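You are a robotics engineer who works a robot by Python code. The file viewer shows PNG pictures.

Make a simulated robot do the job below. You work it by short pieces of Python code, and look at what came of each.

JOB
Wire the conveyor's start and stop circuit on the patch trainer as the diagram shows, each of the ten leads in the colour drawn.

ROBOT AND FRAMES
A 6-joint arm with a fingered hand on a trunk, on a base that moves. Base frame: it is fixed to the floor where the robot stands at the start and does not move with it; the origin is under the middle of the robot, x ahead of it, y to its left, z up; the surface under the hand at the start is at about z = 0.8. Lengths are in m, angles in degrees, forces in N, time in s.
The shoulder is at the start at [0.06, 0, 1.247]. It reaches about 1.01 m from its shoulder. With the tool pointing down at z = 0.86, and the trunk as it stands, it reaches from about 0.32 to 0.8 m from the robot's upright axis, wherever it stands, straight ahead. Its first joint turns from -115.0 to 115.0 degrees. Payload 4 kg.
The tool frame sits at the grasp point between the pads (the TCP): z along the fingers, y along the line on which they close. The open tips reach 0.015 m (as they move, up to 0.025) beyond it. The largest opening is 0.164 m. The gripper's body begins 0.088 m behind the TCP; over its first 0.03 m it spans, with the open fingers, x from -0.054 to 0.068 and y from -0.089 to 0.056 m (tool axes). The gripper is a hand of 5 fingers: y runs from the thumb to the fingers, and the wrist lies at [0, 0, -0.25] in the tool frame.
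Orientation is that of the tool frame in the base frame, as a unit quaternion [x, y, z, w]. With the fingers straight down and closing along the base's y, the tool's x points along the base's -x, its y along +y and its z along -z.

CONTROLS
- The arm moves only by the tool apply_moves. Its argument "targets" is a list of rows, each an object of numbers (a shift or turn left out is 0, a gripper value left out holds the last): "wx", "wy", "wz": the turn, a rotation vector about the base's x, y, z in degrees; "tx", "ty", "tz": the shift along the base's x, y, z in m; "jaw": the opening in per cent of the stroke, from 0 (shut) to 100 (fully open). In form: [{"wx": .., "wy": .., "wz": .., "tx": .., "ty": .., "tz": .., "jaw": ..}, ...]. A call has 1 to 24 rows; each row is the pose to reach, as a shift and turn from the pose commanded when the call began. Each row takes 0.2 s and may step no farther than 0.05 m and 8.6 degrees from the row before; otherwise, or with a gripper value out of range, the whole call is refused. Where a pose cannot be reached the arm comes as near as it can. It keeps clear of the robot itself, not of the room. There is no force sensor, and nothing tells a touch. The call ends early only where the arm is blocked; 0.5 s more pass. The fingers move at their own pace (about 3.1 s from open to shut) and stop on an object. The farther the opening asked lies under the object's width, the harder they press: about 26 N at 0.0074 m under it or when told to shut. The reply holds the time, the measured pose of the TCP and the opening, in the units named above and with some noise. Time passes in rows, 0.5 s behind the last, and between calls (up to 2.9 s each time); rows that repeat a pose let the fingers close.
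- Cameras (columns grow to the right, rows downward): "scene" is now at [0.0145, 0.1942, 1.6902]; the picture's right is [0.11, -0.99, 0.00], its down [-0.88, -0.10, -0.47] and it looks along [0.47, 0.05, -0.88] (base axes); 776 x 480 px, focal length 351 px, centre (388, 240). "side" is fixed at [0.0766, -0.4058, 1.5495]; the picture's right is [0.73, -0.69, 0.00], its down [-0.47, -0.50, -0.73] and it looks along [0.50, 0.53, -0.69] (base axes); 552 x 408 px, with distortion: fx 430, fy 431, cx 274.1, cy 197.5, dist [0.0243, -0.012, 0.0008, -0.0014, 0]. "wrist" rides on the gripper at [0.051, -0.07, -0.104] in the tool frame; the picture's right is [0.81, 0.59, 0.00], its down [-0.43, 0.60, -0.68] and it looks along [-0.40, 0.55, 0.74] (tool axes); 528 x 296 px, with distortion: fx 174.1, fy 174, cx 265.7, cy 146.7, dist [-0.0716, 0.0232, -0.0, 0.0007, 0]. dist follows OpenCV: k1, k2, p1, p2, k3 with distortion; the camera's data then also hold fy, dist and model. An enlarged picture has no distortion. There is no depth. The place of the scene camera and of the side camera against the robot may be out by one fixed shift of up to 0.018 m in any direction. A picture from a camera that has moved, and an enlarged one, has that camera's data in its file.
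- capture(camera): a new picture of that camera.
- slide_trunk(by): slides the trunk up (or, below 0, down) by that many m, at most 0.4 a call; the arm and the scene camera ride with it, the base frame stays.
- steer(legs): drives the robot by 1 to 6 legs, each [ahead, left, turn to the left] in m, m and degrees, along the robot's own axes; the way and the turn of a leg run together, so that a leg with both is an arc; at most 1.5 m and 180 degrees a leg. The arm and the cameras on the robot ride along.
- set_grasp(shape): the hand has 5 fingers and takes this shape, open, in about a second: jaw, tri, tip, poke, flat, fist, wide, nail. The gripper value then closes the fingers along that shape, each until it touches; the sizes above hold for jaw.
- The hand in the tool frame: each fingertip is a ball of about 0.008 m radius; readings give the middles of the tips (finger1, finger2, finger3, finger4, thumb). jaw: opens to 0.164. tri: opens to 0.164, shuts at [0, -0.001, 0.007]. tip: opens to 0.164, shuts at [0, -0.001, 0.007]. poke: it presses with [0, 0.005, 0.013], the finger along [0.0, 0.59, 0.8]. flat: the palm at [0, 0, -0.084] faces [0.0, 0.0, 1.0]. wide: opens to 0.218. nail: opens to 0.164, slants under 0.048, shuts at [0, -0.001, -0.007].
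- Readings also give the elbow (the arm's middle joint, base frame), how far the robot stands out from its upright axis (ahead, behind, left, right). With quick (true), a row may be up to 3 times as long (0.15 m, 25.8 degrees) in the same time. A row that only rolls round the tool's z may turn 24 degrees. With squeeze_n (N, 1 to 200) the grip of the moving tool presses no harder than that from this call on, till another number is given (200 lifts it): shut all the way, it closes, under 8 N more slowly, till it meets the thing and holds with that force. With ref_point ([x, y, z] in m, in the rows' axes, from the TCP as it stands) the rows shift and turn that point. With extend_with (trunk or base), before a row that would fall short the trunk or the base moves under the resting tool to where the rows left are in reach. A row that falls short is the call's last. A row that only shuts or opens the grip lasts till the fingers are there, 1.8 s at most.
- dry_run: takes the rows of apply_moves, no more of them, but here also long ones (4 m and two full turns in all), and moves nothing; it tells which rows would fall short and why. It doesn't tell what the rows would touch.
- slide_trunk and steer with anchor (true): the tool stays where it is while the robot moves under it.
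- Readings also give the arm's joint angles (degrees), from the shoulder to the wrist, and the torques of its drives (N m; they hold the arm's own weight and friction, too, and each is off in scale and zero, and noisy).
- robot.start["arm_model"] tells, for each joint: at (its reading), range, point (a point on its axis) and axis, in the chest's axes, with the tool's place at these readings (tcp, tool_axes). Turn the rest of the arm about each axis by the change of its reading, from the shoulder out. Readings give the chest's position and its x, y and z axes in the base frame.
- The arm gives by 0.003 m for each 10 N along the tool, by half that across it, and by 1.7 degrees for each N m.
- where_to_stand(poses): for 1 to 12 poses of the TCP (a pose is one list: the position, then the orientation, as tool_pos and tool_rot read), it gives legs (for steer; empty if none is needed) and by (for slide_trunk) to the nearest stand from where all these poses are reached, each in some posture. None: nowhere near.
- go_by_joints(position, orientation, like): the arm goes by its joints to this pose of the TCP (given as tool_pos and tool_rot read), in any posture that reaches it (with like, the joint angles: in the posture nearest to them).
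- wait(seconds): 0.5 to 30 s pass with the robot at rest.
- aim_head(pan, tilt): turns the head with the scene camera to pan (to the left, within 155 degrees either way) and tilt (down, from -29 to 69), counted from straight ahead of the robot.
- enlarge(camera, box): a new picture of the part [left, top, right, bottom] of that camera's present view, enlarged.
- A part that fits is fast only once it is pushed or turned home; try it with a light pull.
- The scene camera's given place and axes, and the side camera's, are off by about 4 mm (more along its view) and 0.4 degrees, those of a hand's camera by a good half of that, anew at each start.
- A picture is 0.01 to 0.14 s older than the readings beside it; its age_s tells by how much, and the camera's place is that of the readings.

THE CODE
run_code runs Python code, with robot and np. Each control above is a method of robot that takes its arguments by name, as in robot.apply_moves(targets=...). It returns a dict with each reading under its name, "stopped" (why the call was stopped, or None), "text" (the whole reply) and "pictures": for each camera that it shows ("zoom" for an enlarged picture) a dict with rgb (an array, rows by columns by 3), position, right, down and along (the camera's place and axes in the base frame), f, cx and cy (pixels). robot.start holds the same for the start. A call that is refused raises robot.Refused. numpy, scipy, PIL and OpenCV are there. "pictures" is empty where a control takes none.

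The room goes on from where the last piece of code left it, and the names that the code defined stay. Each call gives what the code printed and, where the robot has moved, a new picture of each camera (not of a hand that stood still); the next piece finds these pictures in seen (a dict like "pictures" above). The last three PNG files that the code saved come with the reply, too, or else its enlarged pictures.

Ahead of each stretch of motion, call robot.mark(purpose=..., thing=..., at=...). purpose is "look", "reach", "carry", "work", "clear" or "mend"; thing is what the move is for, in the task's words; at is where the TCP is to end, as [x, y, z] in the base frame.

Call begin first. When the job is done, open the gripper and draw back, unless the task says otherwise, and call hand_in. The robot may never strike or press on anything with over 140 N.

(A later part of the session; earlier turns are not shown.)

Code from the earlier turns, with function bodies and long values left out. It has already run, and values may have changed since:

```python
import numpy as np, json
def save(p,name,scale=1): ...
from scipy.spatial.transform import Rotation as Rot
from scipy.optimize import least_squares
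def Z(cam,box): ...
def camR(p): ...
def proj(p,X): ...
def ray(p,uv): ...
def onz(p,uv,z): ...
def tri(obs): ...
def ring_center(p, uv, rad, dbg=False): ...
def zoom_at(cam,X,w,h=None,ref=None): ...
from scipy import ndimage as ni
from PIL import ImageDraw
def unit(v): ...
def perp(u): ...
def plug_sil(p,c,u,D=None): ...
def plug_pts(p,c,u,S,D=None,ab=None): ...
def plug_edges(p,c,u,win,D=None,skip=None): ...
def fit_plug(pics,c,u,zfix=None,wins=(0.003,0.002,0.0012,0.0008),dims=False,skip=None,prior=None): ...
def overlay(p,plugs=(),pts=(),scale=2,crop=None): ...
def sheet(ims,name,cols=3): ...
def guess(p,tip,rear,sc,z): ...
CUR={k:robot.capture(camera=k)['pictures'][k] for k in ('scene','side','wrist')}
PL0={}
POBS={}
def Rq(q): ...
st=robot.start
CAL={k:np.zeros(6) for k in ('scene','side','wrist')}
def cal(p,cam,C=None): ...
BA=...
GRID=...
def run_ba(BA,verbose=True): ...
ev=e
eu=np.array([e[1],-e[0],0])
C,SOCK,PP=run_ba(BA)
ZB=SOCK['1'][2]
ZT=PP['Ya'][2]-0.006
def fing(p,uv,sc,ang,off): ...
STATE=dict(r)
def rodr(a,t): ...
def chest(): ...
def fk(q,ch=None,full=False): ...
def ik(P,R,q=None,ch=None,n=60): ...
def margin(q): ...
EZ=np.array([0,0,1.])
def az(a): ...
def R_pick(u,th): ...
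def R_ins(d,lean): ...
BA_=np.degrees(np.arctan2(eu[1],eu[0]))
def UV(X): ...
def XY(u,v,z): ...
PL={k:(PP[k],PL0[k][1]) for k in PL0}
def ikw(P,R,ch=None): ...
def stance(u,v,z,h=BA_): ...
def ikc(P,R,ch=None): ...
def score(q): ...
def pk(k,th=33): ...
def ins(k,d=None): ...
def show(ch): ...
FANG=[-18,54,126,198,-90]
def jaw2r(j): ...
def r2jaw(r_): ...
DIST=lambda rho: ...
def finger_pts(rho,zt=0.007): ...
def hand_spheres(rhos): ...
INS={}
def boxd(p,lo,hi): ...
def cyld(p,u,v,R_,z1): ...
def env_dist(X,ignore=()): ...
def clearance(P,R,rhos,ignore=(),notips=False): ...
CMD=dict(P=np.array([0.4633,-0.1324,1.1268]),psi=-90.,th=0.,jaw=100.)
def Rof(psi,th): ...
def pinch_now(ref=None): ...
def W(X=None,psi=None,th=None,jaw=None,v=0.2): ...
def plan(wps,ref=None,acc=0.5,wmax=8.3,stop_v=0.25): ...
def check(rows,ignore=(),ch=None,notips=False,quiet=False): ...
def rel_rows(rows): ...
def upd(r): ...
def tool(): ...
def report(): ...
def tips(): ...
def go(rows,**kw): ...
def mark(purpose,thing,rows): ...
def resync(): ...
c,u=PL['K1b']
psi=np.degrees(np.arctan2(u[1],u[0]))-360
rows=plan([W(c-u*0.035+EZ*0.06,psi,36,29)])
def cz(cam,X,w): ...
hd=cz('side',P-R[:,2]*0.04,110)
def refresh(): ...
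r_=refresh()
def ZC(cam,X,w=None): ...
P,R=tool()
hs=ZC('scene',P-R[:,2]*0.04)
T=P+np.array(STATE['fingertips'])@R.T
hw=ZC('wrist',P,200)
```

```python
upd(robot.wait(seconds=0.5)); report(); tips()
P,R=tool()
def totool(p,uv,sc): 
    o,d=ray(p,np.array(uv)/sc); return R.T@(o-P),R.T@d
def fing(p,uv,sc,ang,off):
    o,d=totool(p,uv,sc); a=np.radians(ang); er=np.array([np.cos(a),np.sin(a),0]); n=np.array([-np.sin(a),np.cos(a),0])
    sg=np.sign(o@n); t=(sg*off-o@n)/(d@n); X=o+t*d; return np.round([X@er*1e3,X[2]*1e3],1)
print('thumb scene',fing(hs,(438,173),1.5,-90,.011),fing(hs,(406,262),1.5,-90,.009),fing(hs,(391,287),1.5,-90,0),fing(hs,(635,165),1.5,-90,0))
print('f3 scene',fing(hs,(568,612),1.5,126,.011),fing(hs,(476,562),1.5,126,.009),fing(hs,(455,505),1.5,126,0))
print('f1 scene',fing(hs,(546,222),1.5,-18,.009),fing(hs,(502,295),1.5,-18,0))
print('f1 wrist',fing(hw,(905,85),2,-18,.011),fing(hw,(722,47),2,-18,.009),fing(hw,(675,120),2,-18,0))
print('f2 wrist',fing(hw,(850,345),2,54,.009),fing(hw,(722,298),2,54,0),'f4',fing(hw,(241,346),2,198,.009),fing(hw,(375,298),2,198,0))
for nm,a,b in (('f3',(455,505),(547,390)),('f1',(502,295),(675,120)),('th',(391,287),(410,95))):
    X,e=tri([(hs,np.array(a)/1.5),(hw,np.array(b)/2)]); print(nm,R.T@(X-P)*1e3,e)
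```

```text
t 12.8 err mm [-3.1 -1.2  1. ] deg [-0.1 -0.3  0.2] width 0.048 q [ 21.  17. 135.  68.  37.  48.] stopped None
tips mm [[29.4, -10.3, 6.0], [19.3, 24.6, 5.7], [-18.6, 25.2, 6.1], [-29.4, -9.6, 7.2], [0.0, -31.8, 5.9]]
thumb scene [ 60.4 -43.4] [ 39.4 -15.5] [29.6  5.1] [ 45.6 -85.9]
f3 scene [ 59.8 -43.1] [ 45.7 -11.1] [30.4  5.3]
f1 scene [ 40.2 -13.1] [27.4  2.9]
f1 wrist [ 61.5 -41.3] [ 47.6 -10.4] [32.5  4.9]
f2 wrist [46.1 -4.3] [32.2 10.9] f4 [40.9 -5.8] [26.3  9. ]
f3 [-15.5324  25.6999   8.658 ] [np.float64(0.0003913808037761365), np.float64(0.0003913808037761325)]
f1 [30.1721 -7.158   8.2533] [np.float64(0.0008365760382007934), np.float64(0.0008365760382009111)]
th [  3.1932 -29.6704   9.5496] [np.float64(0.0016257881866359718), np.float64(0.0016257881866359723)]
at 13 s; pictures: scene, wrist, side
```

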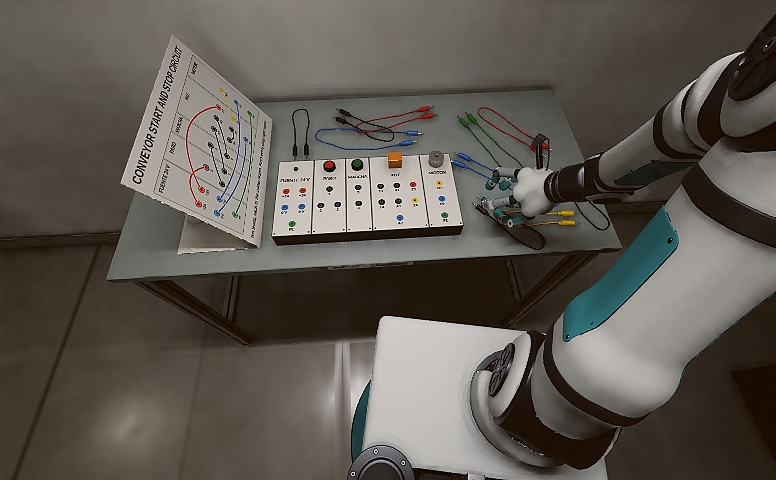

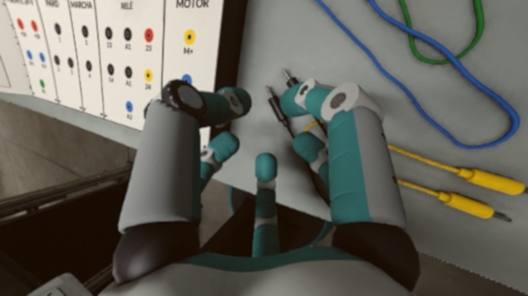

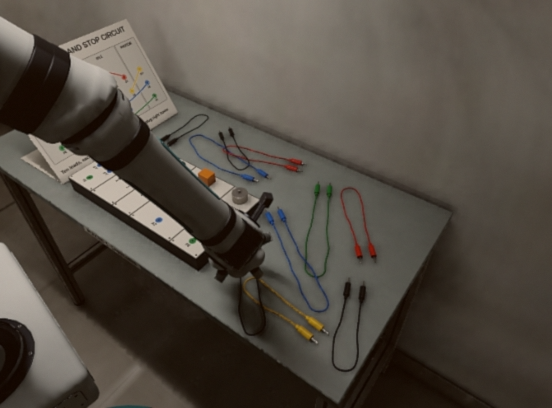

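```python
refresh()
DIST=lambda rho: np.radians(np.interp(rho,[0.008,0.031,0.09],[-37,-27,9]))
print([np.round(x*1e3,1) for x in finger_pts(0.0315,0.006)],[np.round(x*1e3,1) for x in finger_pts(0.008,0.007)])
RC=0.0080
def fit_socket(p,X,wins=(0.004,0.002,0.001),freeR=True):
    im=p.setdefault('_f',ni.gaussian_filter(np.sqrt(np.asarray(p['rgb']).astype(float)+4),(0.8,0.8,0)))
    X=np.array(X,float); Rr=RC; th=np.linspace(0,2*np.pi,48,endpoint=False); E=np.stack([np.cos(th),np.sin(th),0*th],1)
    for win in wins:
        ts=np.linspace(-win,win,41); pts=[];w=[]
        for e in E:
            q=proj(p,X+np.outer(Rr+ts,e))
            if q.min()<2 or q[:,0].max()>im.shape[1]-3 or q[:,1].max()>im.shape[0]-3: continue
            pr=np.stack([ni.map_coordinates(im[...,k],[q[:,1],q[:,0]],order=1) for k in range(3)],1)
            g=ni.gaussian_filter1d(np.gradient(pr.min(1)),1.0); j=np.argmax(g)
            if 0<j<40 and pr[-3:].min(1).mean()-pr[:3].min(1).mean()>1.5:
                dj=0.5*(g[j-1]-g[j+1])/(g[j-1]-2*g[j]+g[j+1]-1e-12); pts.append(X+e*(Rr+ts[j]+dj*(ts[1]-ts[0])))
        if len(pts)<12: return None
        pts=np.array(pts)
        f=lambda x:np.concatenate([(np.linalg.norm(pts[:,:2]-X[:2]-x[:2]*1e-3,axis=1)-RC)*1e3-x[2],[x[2]*(0.5 if freeR else 30)]])
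        s=least_squares(f,np.zeros(3),loss='cauchy',f_scale=0.15); X=X+np.array([s.x[0],s.x[1],0])*1e-3; Rr=RC+s.x[2]*1e-3
    inl=int((np.abs(s.fun[:-1])<0.25).sum())
    return X,Rr,inl
def survey(cam,keys=None,minin=30,verbose=True):
    out={}; pics=[]; pc=cal(CUR[cam],cam); H,Wd=np.asarray(pc['rgb']).shape[:2]
    for k in (keys or SOCK):
        if k in INS: continue
        X=SOCK[k]
        if (X-pc['position'])@pc['along']<0.03: continue
        uv=proj(pc,X)[0]
        if not(4<uv[0]<Wd-4 and 4<uv[1]<H-4): continue
        z=None
        for p in pics:
            q=proj(p,X)[0]; m=p['f']*0.013/((X-p['position'])@p['along'])
            if m<q[0]<p['rgb'].shape[1]-m and m<q[1]<p['rgb'].shape[0]-m: z=p;break
        if z is None: z=ZC(cam,X); pics.append(z)
        o=fit_socket(z,X)
        if o and o[2]>=minin: out[k]=(z,o[0],o[1],o[2])
    if verbose: print(cam,' '.join('%s(%.1f,%.1f|%.1f,%d)'%(k,*((v[1]-SOCK[k])[:2]*1e3),v[2]*1e3,v[3]) for k,v in out.items()))
    return out
SV={cam:survey(cam) for cam in ('wrist','scene','side')}
```

```text
[array([ 46., -85.]), array([ 62.8, -40. ]), array([ 41.8, -14.5]), array([31.5,  6. ])] [array([ 46., -85.]), array([ 42.5, -37.1]), array([ 21.8, -11.4]), array([8., 7.])]
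wrist 1(2.8,-6.0|7.7,48) 3(2.5,-4.6|7.7,47) 13(2.4,-3.5|7.7,48) A1t(2.3,-2.8|7.8,48) 23(2.1,-2.0|7.7,48) M+(2.0,-0.8|7.7,48) 2R(3.6,-5.5|7.7,46) 4(3.4,-4.5|7.7,48) 14(3.2,-3.4|7.7,48) A1b(3.1,-2.6|7.7,48) 24(2.9,-1.9|7.6,48) A2(4.0,-2.5|7.7,48)
scene 24L(-2.0,-0.5|7.9,48) 24R(-2.0,-0.3|7.9,46) 1(-1.9,-0.3|8.0,48) 3(-2.0,-0.1|8.0,47) 13(-2.0,0.1|8.0,48) A1t(-2.0,0.2|8.0,48) 23(-2.1,0.2|7.9,46) M+(-2.1,0.4|7.9,48) 0L(-1.7,-0.4|8.0,47) 0R(-1.8,-0.3|7.9,47) 2L(-1.8,-0.3|8.0,48) 2R(-1.8,-0.2|8.0,48) 4(-1.8,-0.0|8.0,48) 14(-1.8,0.1|8.0,48) A1b(-1.9,0.2|8.0,48) 24(-1.9,0.3|7.9,48) M-(-1.9,0.4|8.0,48) PEL(-1.6,-0.4|7.9,46) A2(-1.7,0.2|8.0,48) PER(-1.8,0.4|7.9,46)
side PEL(0.0,0.1|7.8,45) A2(-0.0,0.0|7.9,48) PER(-0.0,-0.1|7.9,40)
at 13 s; pictures: 125_zoom.png, 126_zoom.png, 127_zoom.png
```

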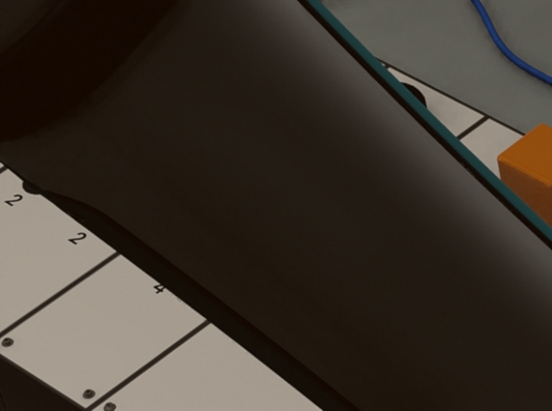

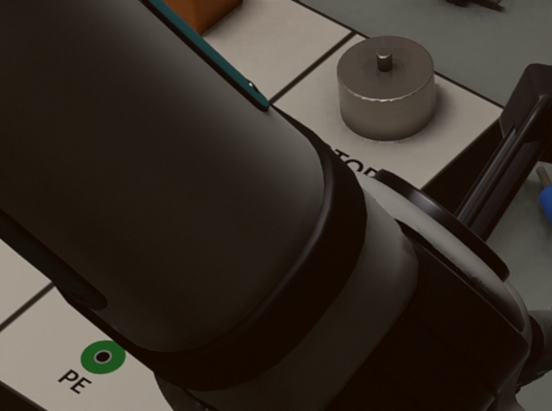

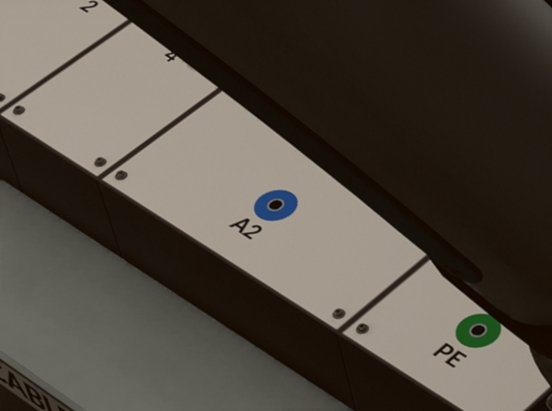

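```python
for i in range(3):
    z=Z('wrist',[100,50,188,100]); print(z['position'],z['along'],z['right'])
for i in range(2):
    z=Z('scene',[100,50,229,130]); print(z['position'],z['along'],z['right'])
GR={k:np.array([(SOCK[k]-SOCK['A1t'])@eu,(SOCK[k]-SOCK['A1t'])@ev]) for k in SOCK}
g=np.array([GRID[k] for k in SOCK])-np.array(GRID['A1t']); G_=np.array([GR[k] for k in SOCK])*1e3
su=(g[:,0]@G_[:,0])/(g[:,0]@g[:,0]); sv_=(g[:,1]@G_[:,1])/(g[:,1]@g[:,1]); print(su,sv_,np.abs(G_-g*[su,sv_]).max(0))
# observations: (cam, raw picture, uv, point, sigma, view)
OB=[(cam,p,uv,pt,sg,'%s0'%cam if not(cam=='wrist' and pt[0]=='p') else 'wrist0') for cam,p,uv,pt,sg in BA]
def addsurvey(S,view):
    for k,(z,X,_,n) in S.items(): OB.append((z['cam'],z['raw'],proj(z,X)[0],('s',k),0.15 if n>40 else 0.4,view))
for cam in SV: addsurvey(SV[cam],cam+'1' if cam!='side' else 'side0')
ims=[]
for cam,ks in (('wrist',['Ya','Yb','K1b','B1b']),('scene',['Ya','Yb','K1b','B1a','B1b','Ga','B2a','B2b','K4a'])):
    for k in ks:
        c,u=PL[k]; z=ZC(cam,c,130 if cam=='wrist' else None); c2,u2,info=fit_plug([z],c,u,zfix=c[2],wins=(0.005,0.004,0.003,0.002,0.0012,0.0008))
        print(cam,k,(c2-c)*1e3,info['med']); ims.append(overlay(z,[(c2,u2)],scale=1.2,crop=(c2,260)))
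        POBS[k][cam+'1']=(z,proj(z,c2)[0])
sheet(ims,'a.png',5)
```

```text
[0.4312 0.0062 1.0068] [-0.3151  0.2376 -0.9189] [ 0.3367 -0.8773 -0.3422]
[0.4312 0.0062 1.0068] [-0.3151  0.2376 -0.9189] [ 0.3367 -0.8773 -0.3422]
[0.4312 0.0062 1.0068] [-0.3151  0.2376 -0.9189] [ 0.3367 -0.8773 -0.3422]
[-0.0862  0.25    1.5411] [ 0.4665  0.0504 -0.8831] [ 0.1081 -0.9941  0.0003]
[-0.0862  0.25    1.5411] [ 0.4665  0.0504 -0.8831] [ 0.1081 -0.9941  0.0003]
0.9912511328270943 0.9910312032862059 [0.1308 0.0965]
wrist Ya [ 2.6312  3.9095 -0.0004] 0.101
wrist Yb [ 2.9486  3.5192 -0.0014] 0.106
wrist K1b [ 2.3633  0.9214 -0.001 ] 0.065
wrist B1b [0. 0. 0.] 0.0
scene Ya [-1.8447  0.651  -0.0002] 0.006
scene Yb [-1.6824  0.3677 -0.0002] 0.008
scene K1b [-2.7133  0.6514  0.0006] 0.33
scene B1a [-2.3505  0.4674  0.0001] 0.108
scene B1b [-2.2379  0.2397  0.0003] 0.104
scene Ga [-2.4437  0.5482 -0.    ] 0.067
scene B2a [-2.166  -0.1142  0.0006] 0.144
scene B2b [-2.2687  0.1179  0.0001] 0.123
scene K4a [-2.1552 -0.1757 -0.    ] 0.117
at 13 s; pictures: a.png
```

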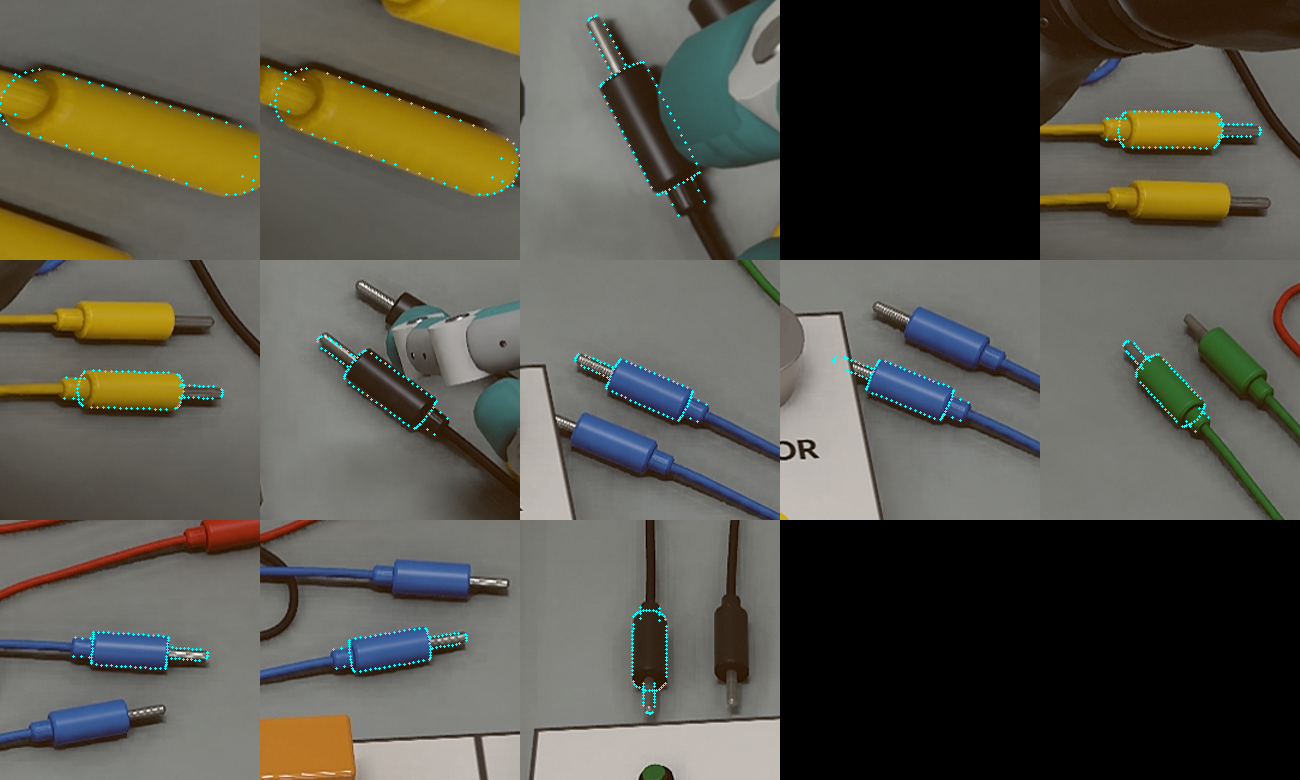

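```python
for k in POBS:
    for cam in ('wrist','scene'):
        if cam+'1' in POBS[k] and (cam,k) not in (('wrist','B1b'),('scene','K1b')):
            z,uv=POBS[k][cam+'1']; OB.append((cam,z['raw'],uv,('p',k),0.5,cam+'1'))
GN={k:(np.array(GRID[k],float)-np.array(GRID['A1t']))*1e-3 for k in GRID}
BRD=np.array([*SOCK['A1t']*1e3,BA_,0.0])
def socks(b):
    a=az(b[3]); e2=az(b[3]+90); s=1+b[4]/100
    return {k:b[:3]*1e-3+s*(a*g[0]+e2*g[1]) for k,g in GN.items()}
ZP=PP['Ya'][2]*1e3
def run_ba2(sscale=1.0,verbose=True):
    pk=list(PL0); views=sorted({o[5] for o in OB if o[0]!='side'}); nv=len(views)
    x0=np.concatenate([CAL['scene'],CAL['side'],CAL['wrist'],[-8,-7,-5],BRD,[ZP],np.array([PP[k][:2] for k in pk]).ravel()*1e3,np.zeros(6*nv)])
    Rs={'scene':camR(st['pictures']['scene']),'side':camR(st['pictures']['side'])}
    # normalised rays, grouped by view
    G={}
    for cam,p,uv,pt,sg,view in OB:
        G.setdefault((view,cam,tuple(np.round(p['position'],5))),[p,[]])[1].append((((uv[0]-p['cx'])/p['f'],(uv[1]-p['cy'])/p['f']),pt,sg))
    G={k:(camR(p),np.array(p['position']),np.array([o[0] for o in L]),[o[1] for o in L],np.array([o[2] for o in L])) for k,(p,L) in G.items()}
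    def un(x): return {'scene':x[:6],'side':x[6:12],'wrist':x[12:18]},socks(x[21:26]),{k:np.array([x[27+2*i],x[28+2*i],x[26]])*1e-3 for i,k in enumerate(pk)}
    def f(x):
        C,S,Pp=un(x); r=[]; V=x[67:].reshape(-1,6)
        for (view,cam,_),(R_,o,xy,pts,sg) in G.items():
            cx=C[cam]+(V[views.index(view)] if cam!='side' else 0)
            X=np.array([S[k] if t=='s' else Pp[k] if t=='p' else k for t,k in pts])
            c_=(X-(o+R_.T@cx[:3]*1e-3))@(Rot.from_rotvec(np.radians(cx[3:])).as_matrix()@R_).T
            r.append(((c_[:,:2]-xy*c_[:,2:])*1e3/sg[:,None]).ravel())
        for cam in ('scene','side'):
            r.append((C[cam][:3]-Rs[cam]@x[18:21])/np.array([3,3,5.])); r.append(C[cam][3:]/0.3)
        r+= [x[18:21]/9,C['wrist'][:3]/np.array([1.5,1.5,2.5]),C['wrist'][3:]/0.2,[x[25]/sscale],(V/np.array([.3,.3,.3,.07,.07,.07])).ravel()]
        return np.concatenate(r)
    s=least_squares(f,x0,loss='soft_l1',f_scale=2.0); C,S,Pp=un(s.x); cov=np.linalg.inv(s.jac.T@s.jac)
    if verbose: print(C,'\ncommon',s.x[18:21],'board',s.x[21:26],'zp',s.x[26],'sd',np.sqrt(np.diag(cov))[21:27],'rms',np.sqrt(np.mean(s.fun**2)),'\nviews',dict(zip(views,np.round(s.x[67:].reshape(-1,6),2).tolist())))
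    return C,S,Pp,s.x
_=run_ba2(1.0); C,S,Pp,x=run_ba2(0.05)
def adopt(C,S,Pp,x):
    global BRD,ZP,ZB,ZT,PP
    CAL.update(C); SOCK.update(S); PP=Pp; BRD=x[21:26].copy(); ZP=x[26]; ZB=BRD[2]*1e-3; ZT=ZP*1e-3-0.006
adopt(C,S,Pp,x); PL={k:(PP[k],PL0[k][1]) for k in PL0}
P,R=tool(); T=P+np.array(STATE['fingertips'])@R.T
def balls(im,p,T,scale,rad=0.008):
    d=ImageDraw.Draw(im)
    for X in T:
        q=(proj(p,X)[0]+.5)*scale; r_=rad*p['f']/((X-p['position'])@p['along'])*scale; d.ellipse([q[0]-r_,q[1]-r_,q[0]+r_,q[1]+r_],outline=(255,0,255))
    return im
hs=ZC('scene',P-R[:,2]*0.04); balls(overlay(hs,[PL['K1a'],PL['K1b']],scale=1.5),hs,T,1.5).save('a.png')
hw=ZC('wrist',P,200); balls(overlay(hw,[PL['K1a'],PL['K1b']],scale=2),hw,T,2).save('b.png')
```

```text
{'scene': array([ 8.5322, 12.4941, -2.0032, -0.4491,  0.1117,  0.1949]), 'side': array([-5.5299,  8.2129, -7.0808, -0.0104, -0.0234, -0.1338]), 'wrist': array([ 0.1659,  0.3305,  3.2041, -0.0771,  0.4346,  0.0134])} 
common [-11.0433  -6.5737  -1.8433] board [431.8441 278.3269 841.2022  10.2991   0.0992] zp 802.2933523781443 sd [0.75   0.9736 1.0484 0.1217 0.21   1.1014] rms 0.431067257493063 
views {'scene0': [0.03, 0.03, -0.01, -0.01, -0.01, 0.0], 'scene1': [-0.0, -0.02, 0.01, -0.01, 0.02, 0.01], 'wrist0': [0.0, -0.08, 0.09, -0.02, 0.03, 0.03], 'wrist1': [0.0, 0.1, -0.05, 0.01, 0.01, -0.03]}
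{'scene': array([ 8.7794, 12.3961, -1.4305, -0.4511,  0.1045,  0.19  ]), 'side': array([-5.585 ,  8.1744, -6.6257, -0.0069, -0.0308, -0.1374]), 'wrist': array([ 0.2303,  0.4348,  3.1358, -0.0854,  0.4383,  0.0103])} 
common [-10.8114  -6.5254  -2.1099] board [431.8193 277.9392 841.4646  10.2936   0.0053] zp 802.5773035770846 sd [0.7491 0.4848 0.876  0.1211 0.0488 0.909 ] rms 0.43091942803766126 
views {'scene0': [0.02, 0.04, 0.01, -0.01, -0.01, 0.0], 'scene1': [0.01, -0.03, -0.0, -0.01, 0.02, 0.01], 'wrist0': [0.01, -0.1, 0.13, -0.02, 0.03, 0.03], 'wrist1': [0.0, 0.12, -0.09, 0.01, 0.0, -0.03]}
at 13 s; pictures: a.png, b.png
```

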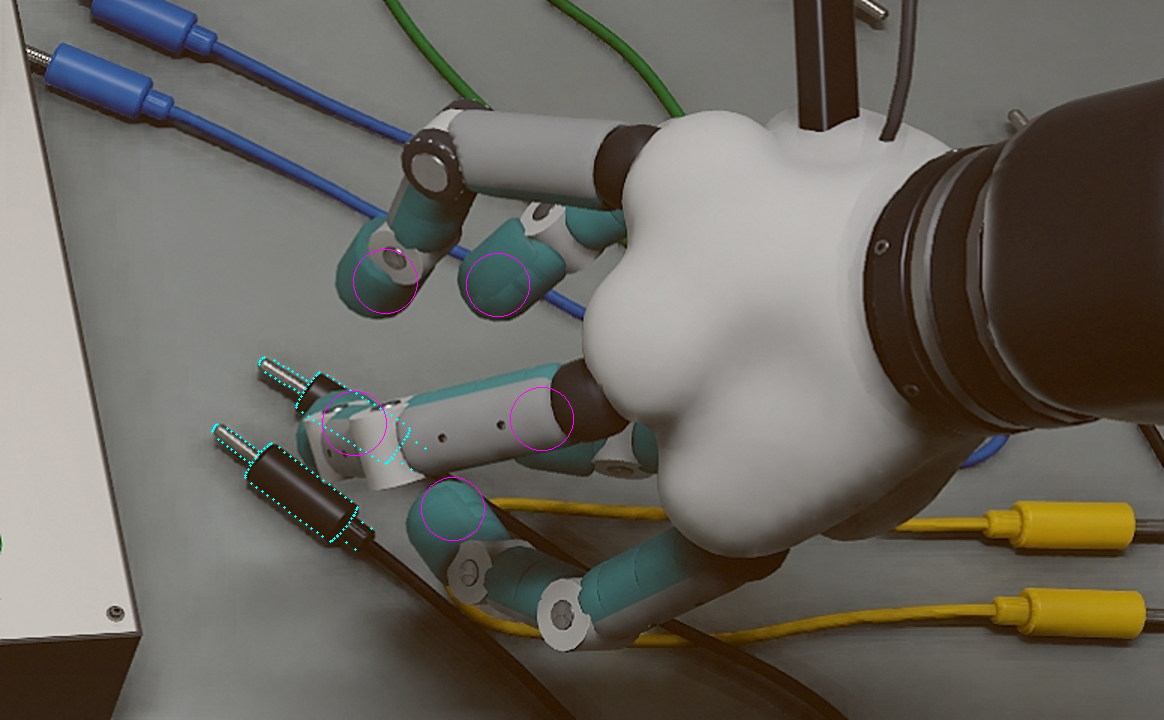

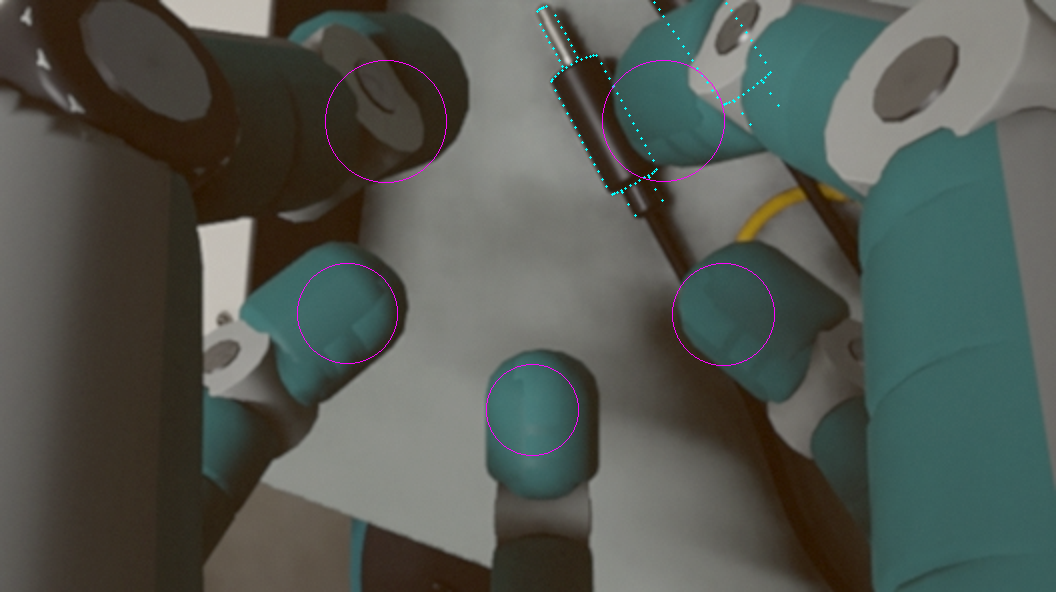

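```python
Tt=np.array(STATE['fingertips']); Tv=Tt+np.array([az(a) for a in FANG])*0.002
for i,uv in enumerate([(691,90),(739,302),(542,406),(346,303),(392,88)]):
    X=P+R@Tv[i]; q=proj(hw,X)[0]; o=np.array(uv)/2-.25; print(i,(o-q)*2)
    o[1]=q[1]+0.4*(o[1]-q[1])
    OB.append(('wrist',hw['raw'],o,('k',X),0.9,'wrist1'))
adopt(*run_ba2(0.05)); PL={k:(PP[k],PL0[k][1]) for k in PL0}
CMD['P']=CMD['P']+(tool()[0]-CMD['P'])
hw=ZC('wrist',PL['K1b'][0],100); hs=ZC('scene',PL['K1b'][0])
c,u,info=fit_plug([hw,hs],*PL['K1b'],zfix=ZT+0.006); print(c,PL['K1b'][0],np.degrees(np.arctan2(u[1],u[0])),info); PL['K1b']=(c,u)
sheet([overlay(p,[(c,u),PL['K1a']],scale=2,crop=(c,500)) for p in (hw,hs)],'a.png')
print('neighbour offset',(PL['K1a'][0]-c)@u,(PL['K1a'][0]-c)@np.cross(EZ,u))
```

```text
0 [ 18.1125 -19.4187]
1 [  4.447  -15.2268]
2 [  9.9435 -10.9732]
3 [ 10.1651 -13.0077]
4 [ 16.9056 -22.1329]
{'scene': array([ 8.3884, 12.3135, -2.6608, -0.4407,  0.1045,  0.1984]), 'side': array([-6.0913,  7.4732, -7.5835, -0.0003, -0.0218, -0.135 ]), 'wrist': array([-0.4381,  1.0645,  2.4563, -0.0942,  0.3736, -0.0048])} 
common [-11.278   -6.2567  -1.0979] board [431.1578 278.2725 842.4659  10.3035   0.009 ] zp 803.4982274967074 sd [0.624  0.4174 0.7179 0.1165 0.0487 0.7602] rms 0.4606877320355211 
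views {'scene0': [0.02, 0.04, 0.02, -0.01, -0.01, 0.0], 'scene1': [0.01, -0.03, -0.01, -0.01, 0.02, 0.01], 'wrist0': [0.2, -0.11, 0.12, -0.03, -0.02, 0.01], 'wrist1': [-0.22, 0.15, -0.09, 0.02, 0.06, -0.01]}
[0.4093 0.0627 0.8035] [0.4092 0.0629 0.8035] 50.23215760162634 {'n': [62, 64], 'med': 0.105, 'D': {'Rb': 0.0061, 'Lb': 0.029, 'Rp': 0.002, 'Lp': 0.016, 'Rr': 0.0035, 'Lr': 0.008}}
neighbour offset 0.005832313629379185 -0.029781005636368617
at 13 s; pictures: a.png
```

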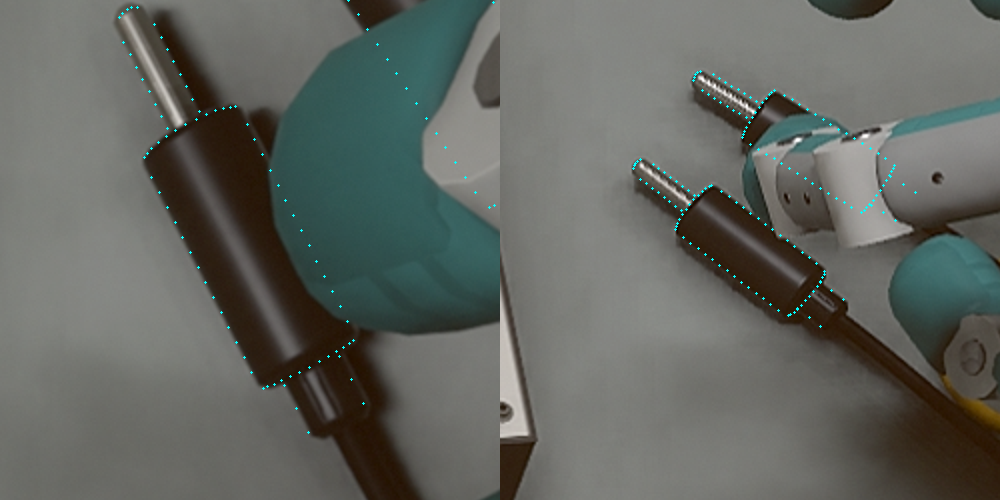

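```python
PIN=np.array([0,0.0214,0.006])
c,u=PL['K1b']; psi=np.degrees(np.arctan2(u[1],u[0]))-360; left=np.cross(EZ,u)
g=c-u*0.0085; g[2]=ZT+0.0085
rows=plan([W(g-u*0.010+EZ*0.018+left*0.002,psi,36,26,v=0.08),W(g+EZ*0.0015+left*0.002,v=0.04)])
if check(rows,notips=True):
    mark('reach','first black lead, plug',rows); go(rows); tips()
refresh(); hw=ZC('wrist',c,130); hs=ZC('scene',c); P,R=tool(); T=P+np.array(STATE['fingertips'])@R.T; print(T)
sheet([balls(overlay(p,[(c,u),PL['K1a']],scale=2),p,T,2) for p in (hw,)],'a.png'); overlay(hs,[(c,u)],scale=2,crop=(c,600)).save('b.png')
```

```text
6 rows; joints [ 16.  19. 133.  71.  33.  36.] [ 20.  27. 135.  84.  36.  46.] jump 4 OK | nearest [(3.1, 'table', 'f2', 5), (18.6, 'board', 'f4', 5), (106.2, 'motor', 'f5', 5)]
t 14.5 err mm [1.6 0.  1.2] deg [-0.2  0.1  0.2] width 0.0416 q [ 16.  27. 132.  83.  33.  36.] stopped None
tips mm [[27.5, -8.8, 7.2], [15.6, 21.5, 6.2], [-16.5, 22.4, 6.6], [-27.6, -9.2, 7.0], [0.0, -30.5, 6.1]]
[[0.4411 0.0592 0.8254]
 [0.4159 0.0474 0.8085]
 [0.3909 0.0675 0.8077]
 [0.3988 0.0945 0.8258]
 [0.4307 0.0898 0.839 ]]
at 15 s; pictures: scene, wrist, side, a.png, b.png
```

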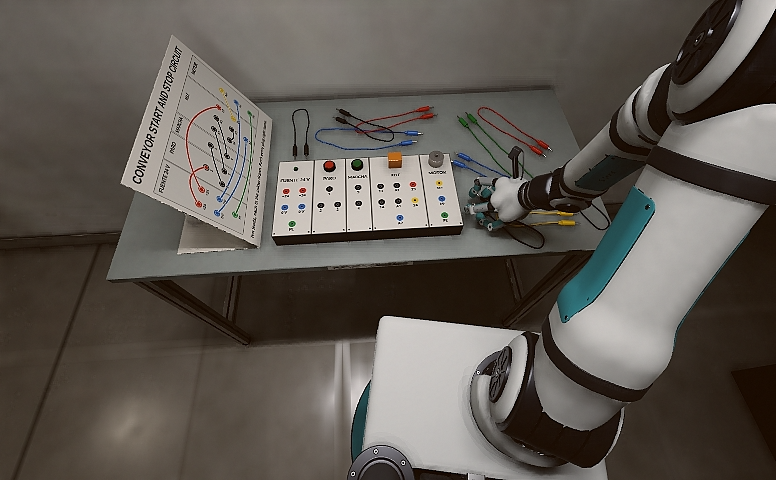

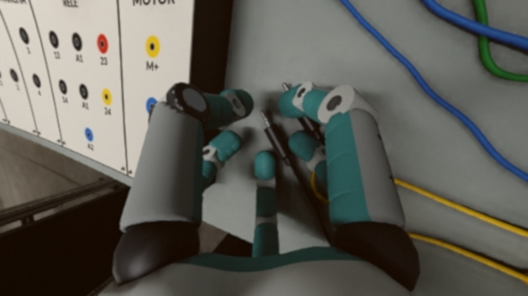

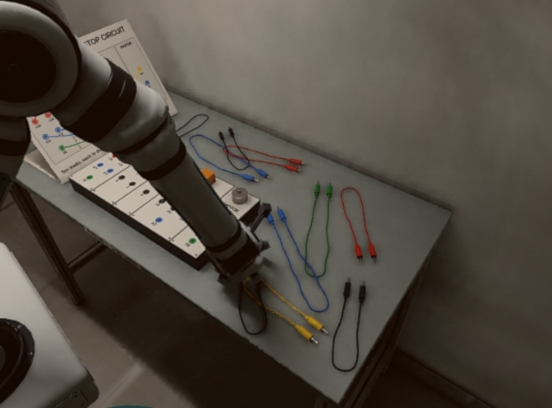

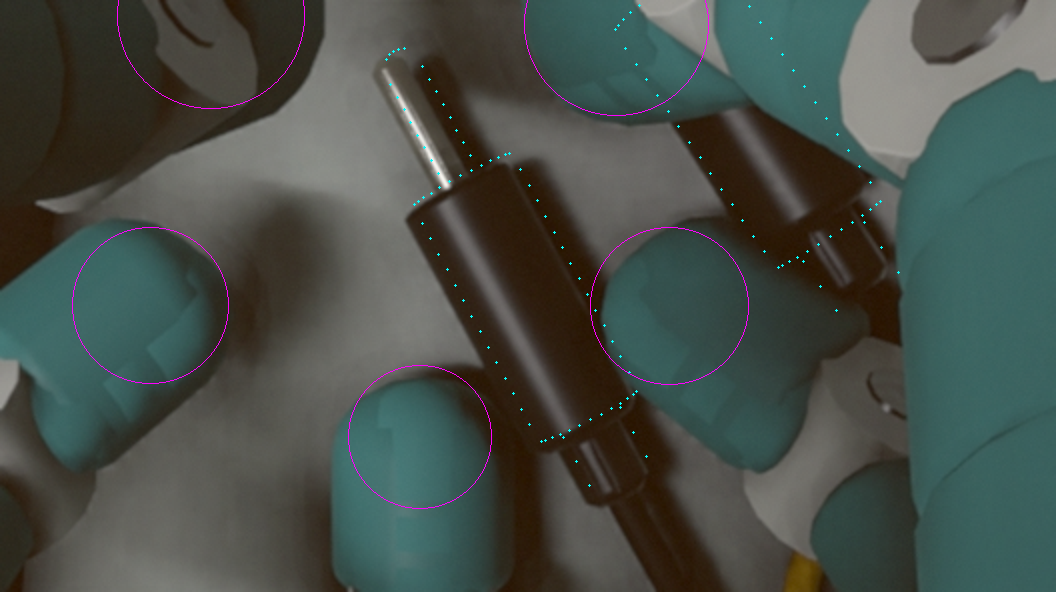

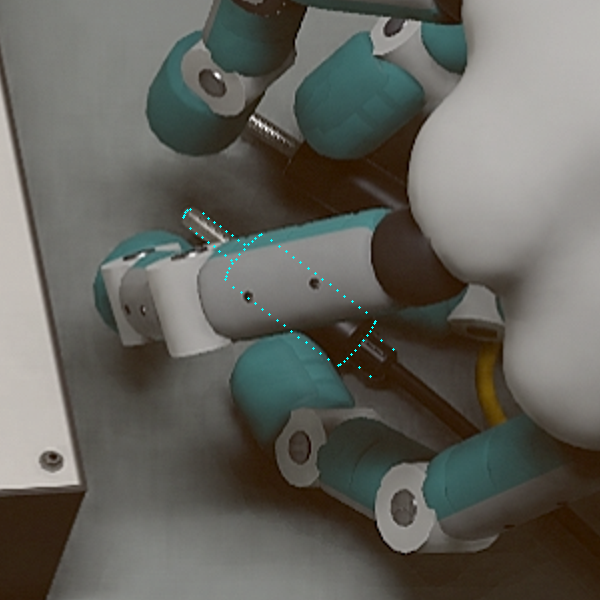

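```python
rows=plan([W(g+left*0.0008,jaw=21,v=0.02)])
rows+= [dict(rows[-1],jaw=0.)]
go(rows,squeeze_n=10); tips()
upd(robot.wait(seconds=0.5)); report(); tips()
def look_hand(plugs=(),w=150,X=None,sc=2,ws=600):
    refresh(); P,R=tool(); T=P+np.array(STATE['fingertips'])@R.T; X=P+R@np.array([0,0.008,0.018]) if X is None else X
    hw=ZC('wrist',X,w); hs=ZC('scene',X); hd=ZC('side',X)
    balls(overlay(hw,plugs,scale=sc),hw,T,sc).save('a.png'); sheet([overlay(p,plugs,scale=2,crop=(X,ws)) for p in (hs,hd)],'b.png'); return hw,hs,hd
_=look_hand([(c,u)])
```

```text
t 20.5 err mm [ 2.2 -0.3  0.5] deg [-0.2  0.   0.3] width 0.0163 q [ 16.  28. 132.  84.  33.  36.] stopped None
tips mm [[7.1, -2.5, 1.5], [10.9, 8.9, 4.5], [-10.9, 8.9, 5.2], [-5.8, -1.9, 2.6], [0.1, -11.5, 3.2]]
t 21.1 err mm [ 2.2 -0.3  0.5] deg [-0.2  0.   0.3] width 0.0163 q [ 16.  28. 132.  84.  33.  36.] stopped None
tips mm [[7.1, -2.5, 1.5], [10.9, 8.9, 4.5], [-10.9, 8.9, 5.2], [-5.8, -1.9, 2.6], [0.1, -11.5, 3.2]]
at 21 s; pictures: scene, wrist, side, a.png, b.png
```

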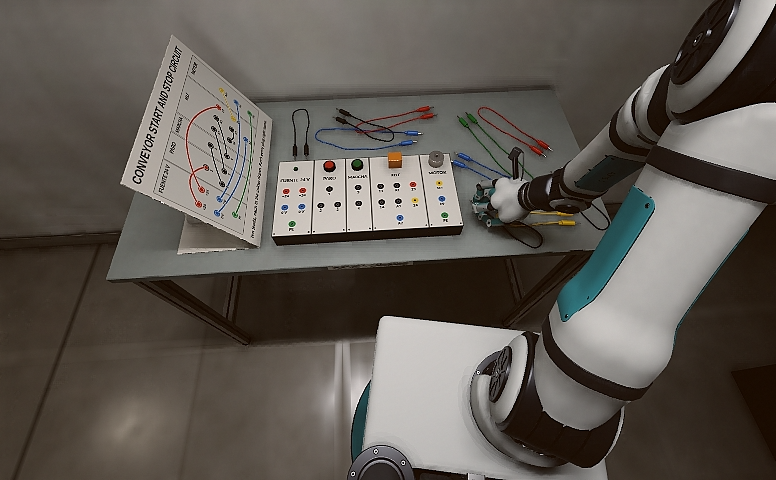

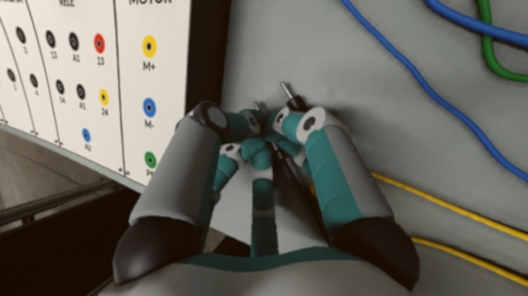

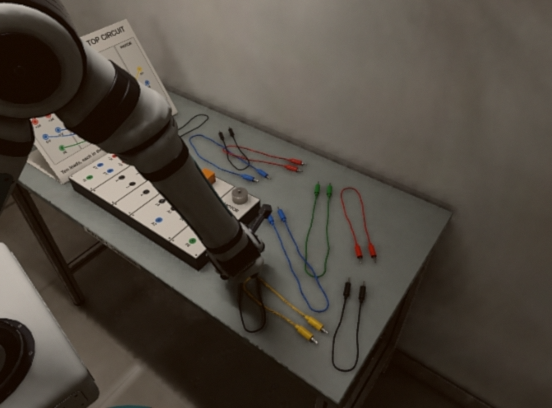

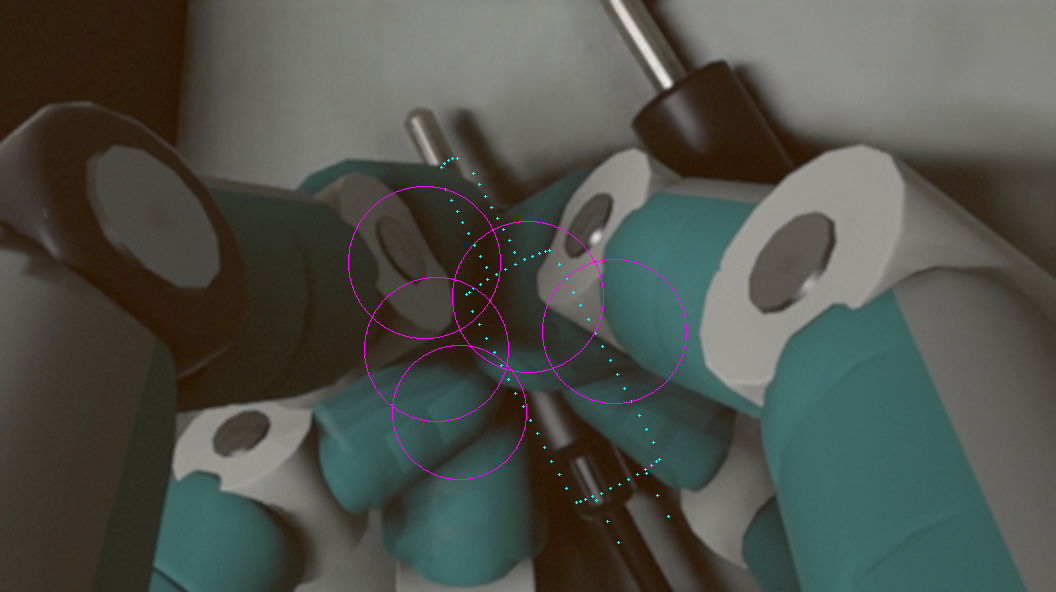

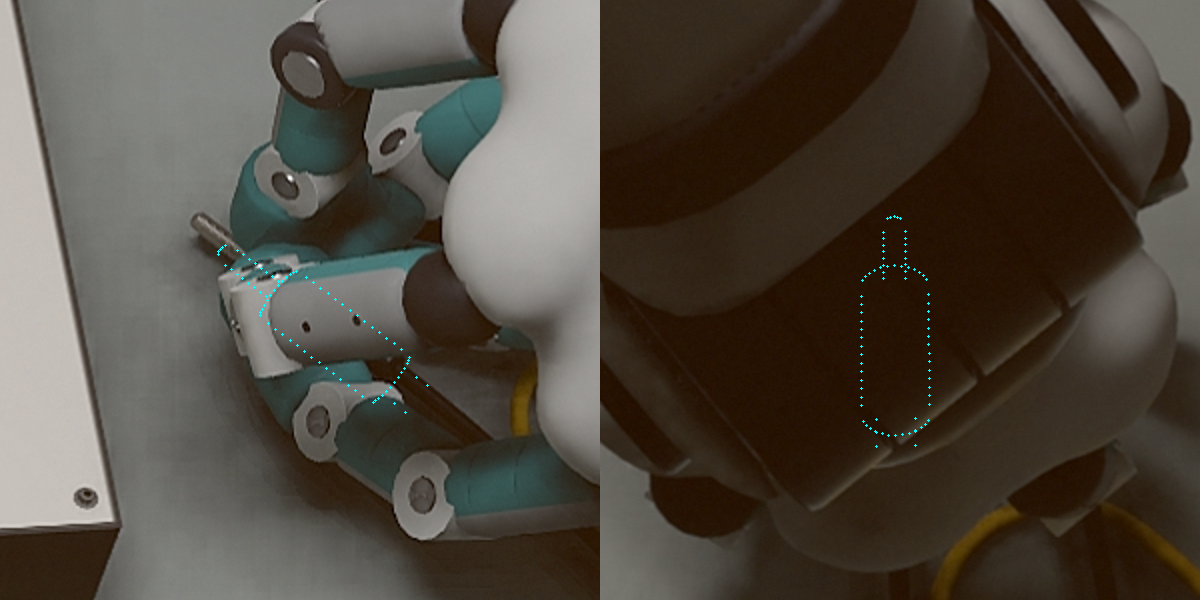

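```python
hw,hs,hd=_
P,R=tool(); X=P+R@np.array([0,0.008,0.018])
def uncrop(p,X,w,sc,xy):
    q=(proj(p,X)[0]+.5)*sc; return (np.array([int(q[0]-w/2),int(q[1]-w/2)])+np.array(xy)+.5)/sc-.5
Xt,e=tri([(hw,np.array([421,122])/2),(hs,uncrop(hs,X,600,2,(202,221)))]); print('tip',Xt,e,Xt[2]-ZT,R.T@(Xt-P))
for h in (0.006,0.009,0.012,0.015):
    Xr=onz(hw,np.array([606,508])/2,ZT+h); print(h,Xr,np.linalg.norm(Xr-Xt),R.T@(Xr-P))
print((P+np.array(STATE['fingertips'])@R.T)[:,2]-ZT)
print(STATE['text'])
hz=ZC('wrist',P+R@np.array([0,0.02,0.0]),88); overlay(hz,scale=2).save('a.png')
```

```text
tip [0.4326 0.0902 0.8066] [np.float64(0.0006638476977114961), np.float64(0.0006638476977115058)] 0.009092021895434343 [-0.0006 -0.0139  0.0314]
0.006 [0.3959 0.0514 0.8035] 0.05346033489294017 [-0.0043  0.031   0.0028]
0.009 [0.397  0.051  0.8065] 0.05293304508540469 [-0.0032  0.029   0.0005]
0.012 [0.3981 0.0506 0.8095] 0.05259905669419712 [-0.002   0.0269 -0.0017]
0.015 [0.3993 0.0501 0.8125] 0.0524620616844491 [-0.0009  0.0249 -0.0039]
[0.0267 0.0176 0.0169 0.0254 0.0305]
clock: 21.1
tool_pos: [0.4142, 0.0669, 0.8239]
tool_rot: [0.896, -0.321, 0.105, -0.289]
gripper_width: 0.0163
shape: jaw
fingertips: [[0.0071, -0.0025, 0.0015], [0.0109, 0.0089, 0.0045], [-0.0109, 0.0089, 0.0052], [-0.0058, -0.0019, 0.0026], [0.0001, -0.0115, 0.0032]]
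joint angles: [15.8, 27.6, 0.0, 132.2, 83.9, 32.8, 35.6]
joint torques: [0.46, -19.88, -1.16, -5.84, 0.24, 0.54, -0.05]
elbow: [0.1522, 0.0011, 1.3938]
trunk travel left (down, up): [-0.625, 0.365]
robot x, y, heading: [-0.0986, 0.0558, 0.0]
stands out: [0.574, 0.335, 0.319, 0.319]
chest position: [-0.0998, 0.0566, 1.0969]
chest axes: [[1.0, 0.0, -0.0012], [0.0, 1.0, -0.0005], [0.0012, 0.0005, 1.0]]
head pan, tilt: [6.2, 62.0]
at 23 s; pictures: a.png
```

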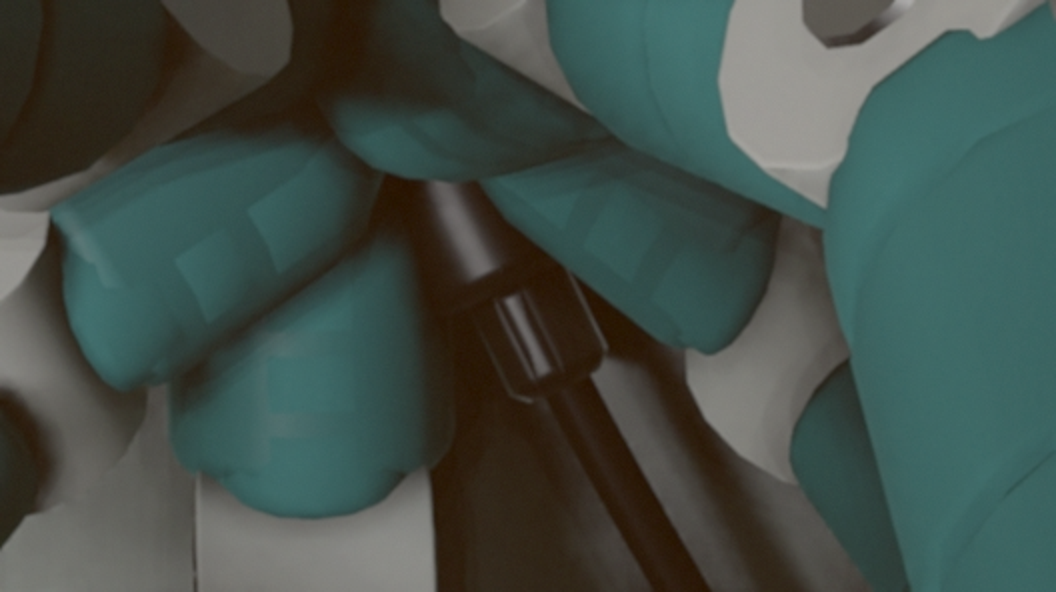

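```python
rows=plan([W(pinch_now()+EZ*0.055,v=0.07)])
mark('carry','first black lead, plug',rows); go(rows); tips()
hw,hs,hd=look_hand()
```

```text
t 24.9 err mm [ 2.6  0.9 -0. ] deg [-0.1 -0.  -0.2] width 0.0163 q [ 16.  18. 134.  73.  34.  50.] stopped None
tips mm [[7.1, -2.5, 1.5], [10.9, 8.9, 4.5], [-10.9, 8.9, 5.2], [-5.8, -1.9, 2.6], [0.1, -11.5, 3.2]]
at 25 s; pictures: scene, wrist, side, a.png, b.png
```

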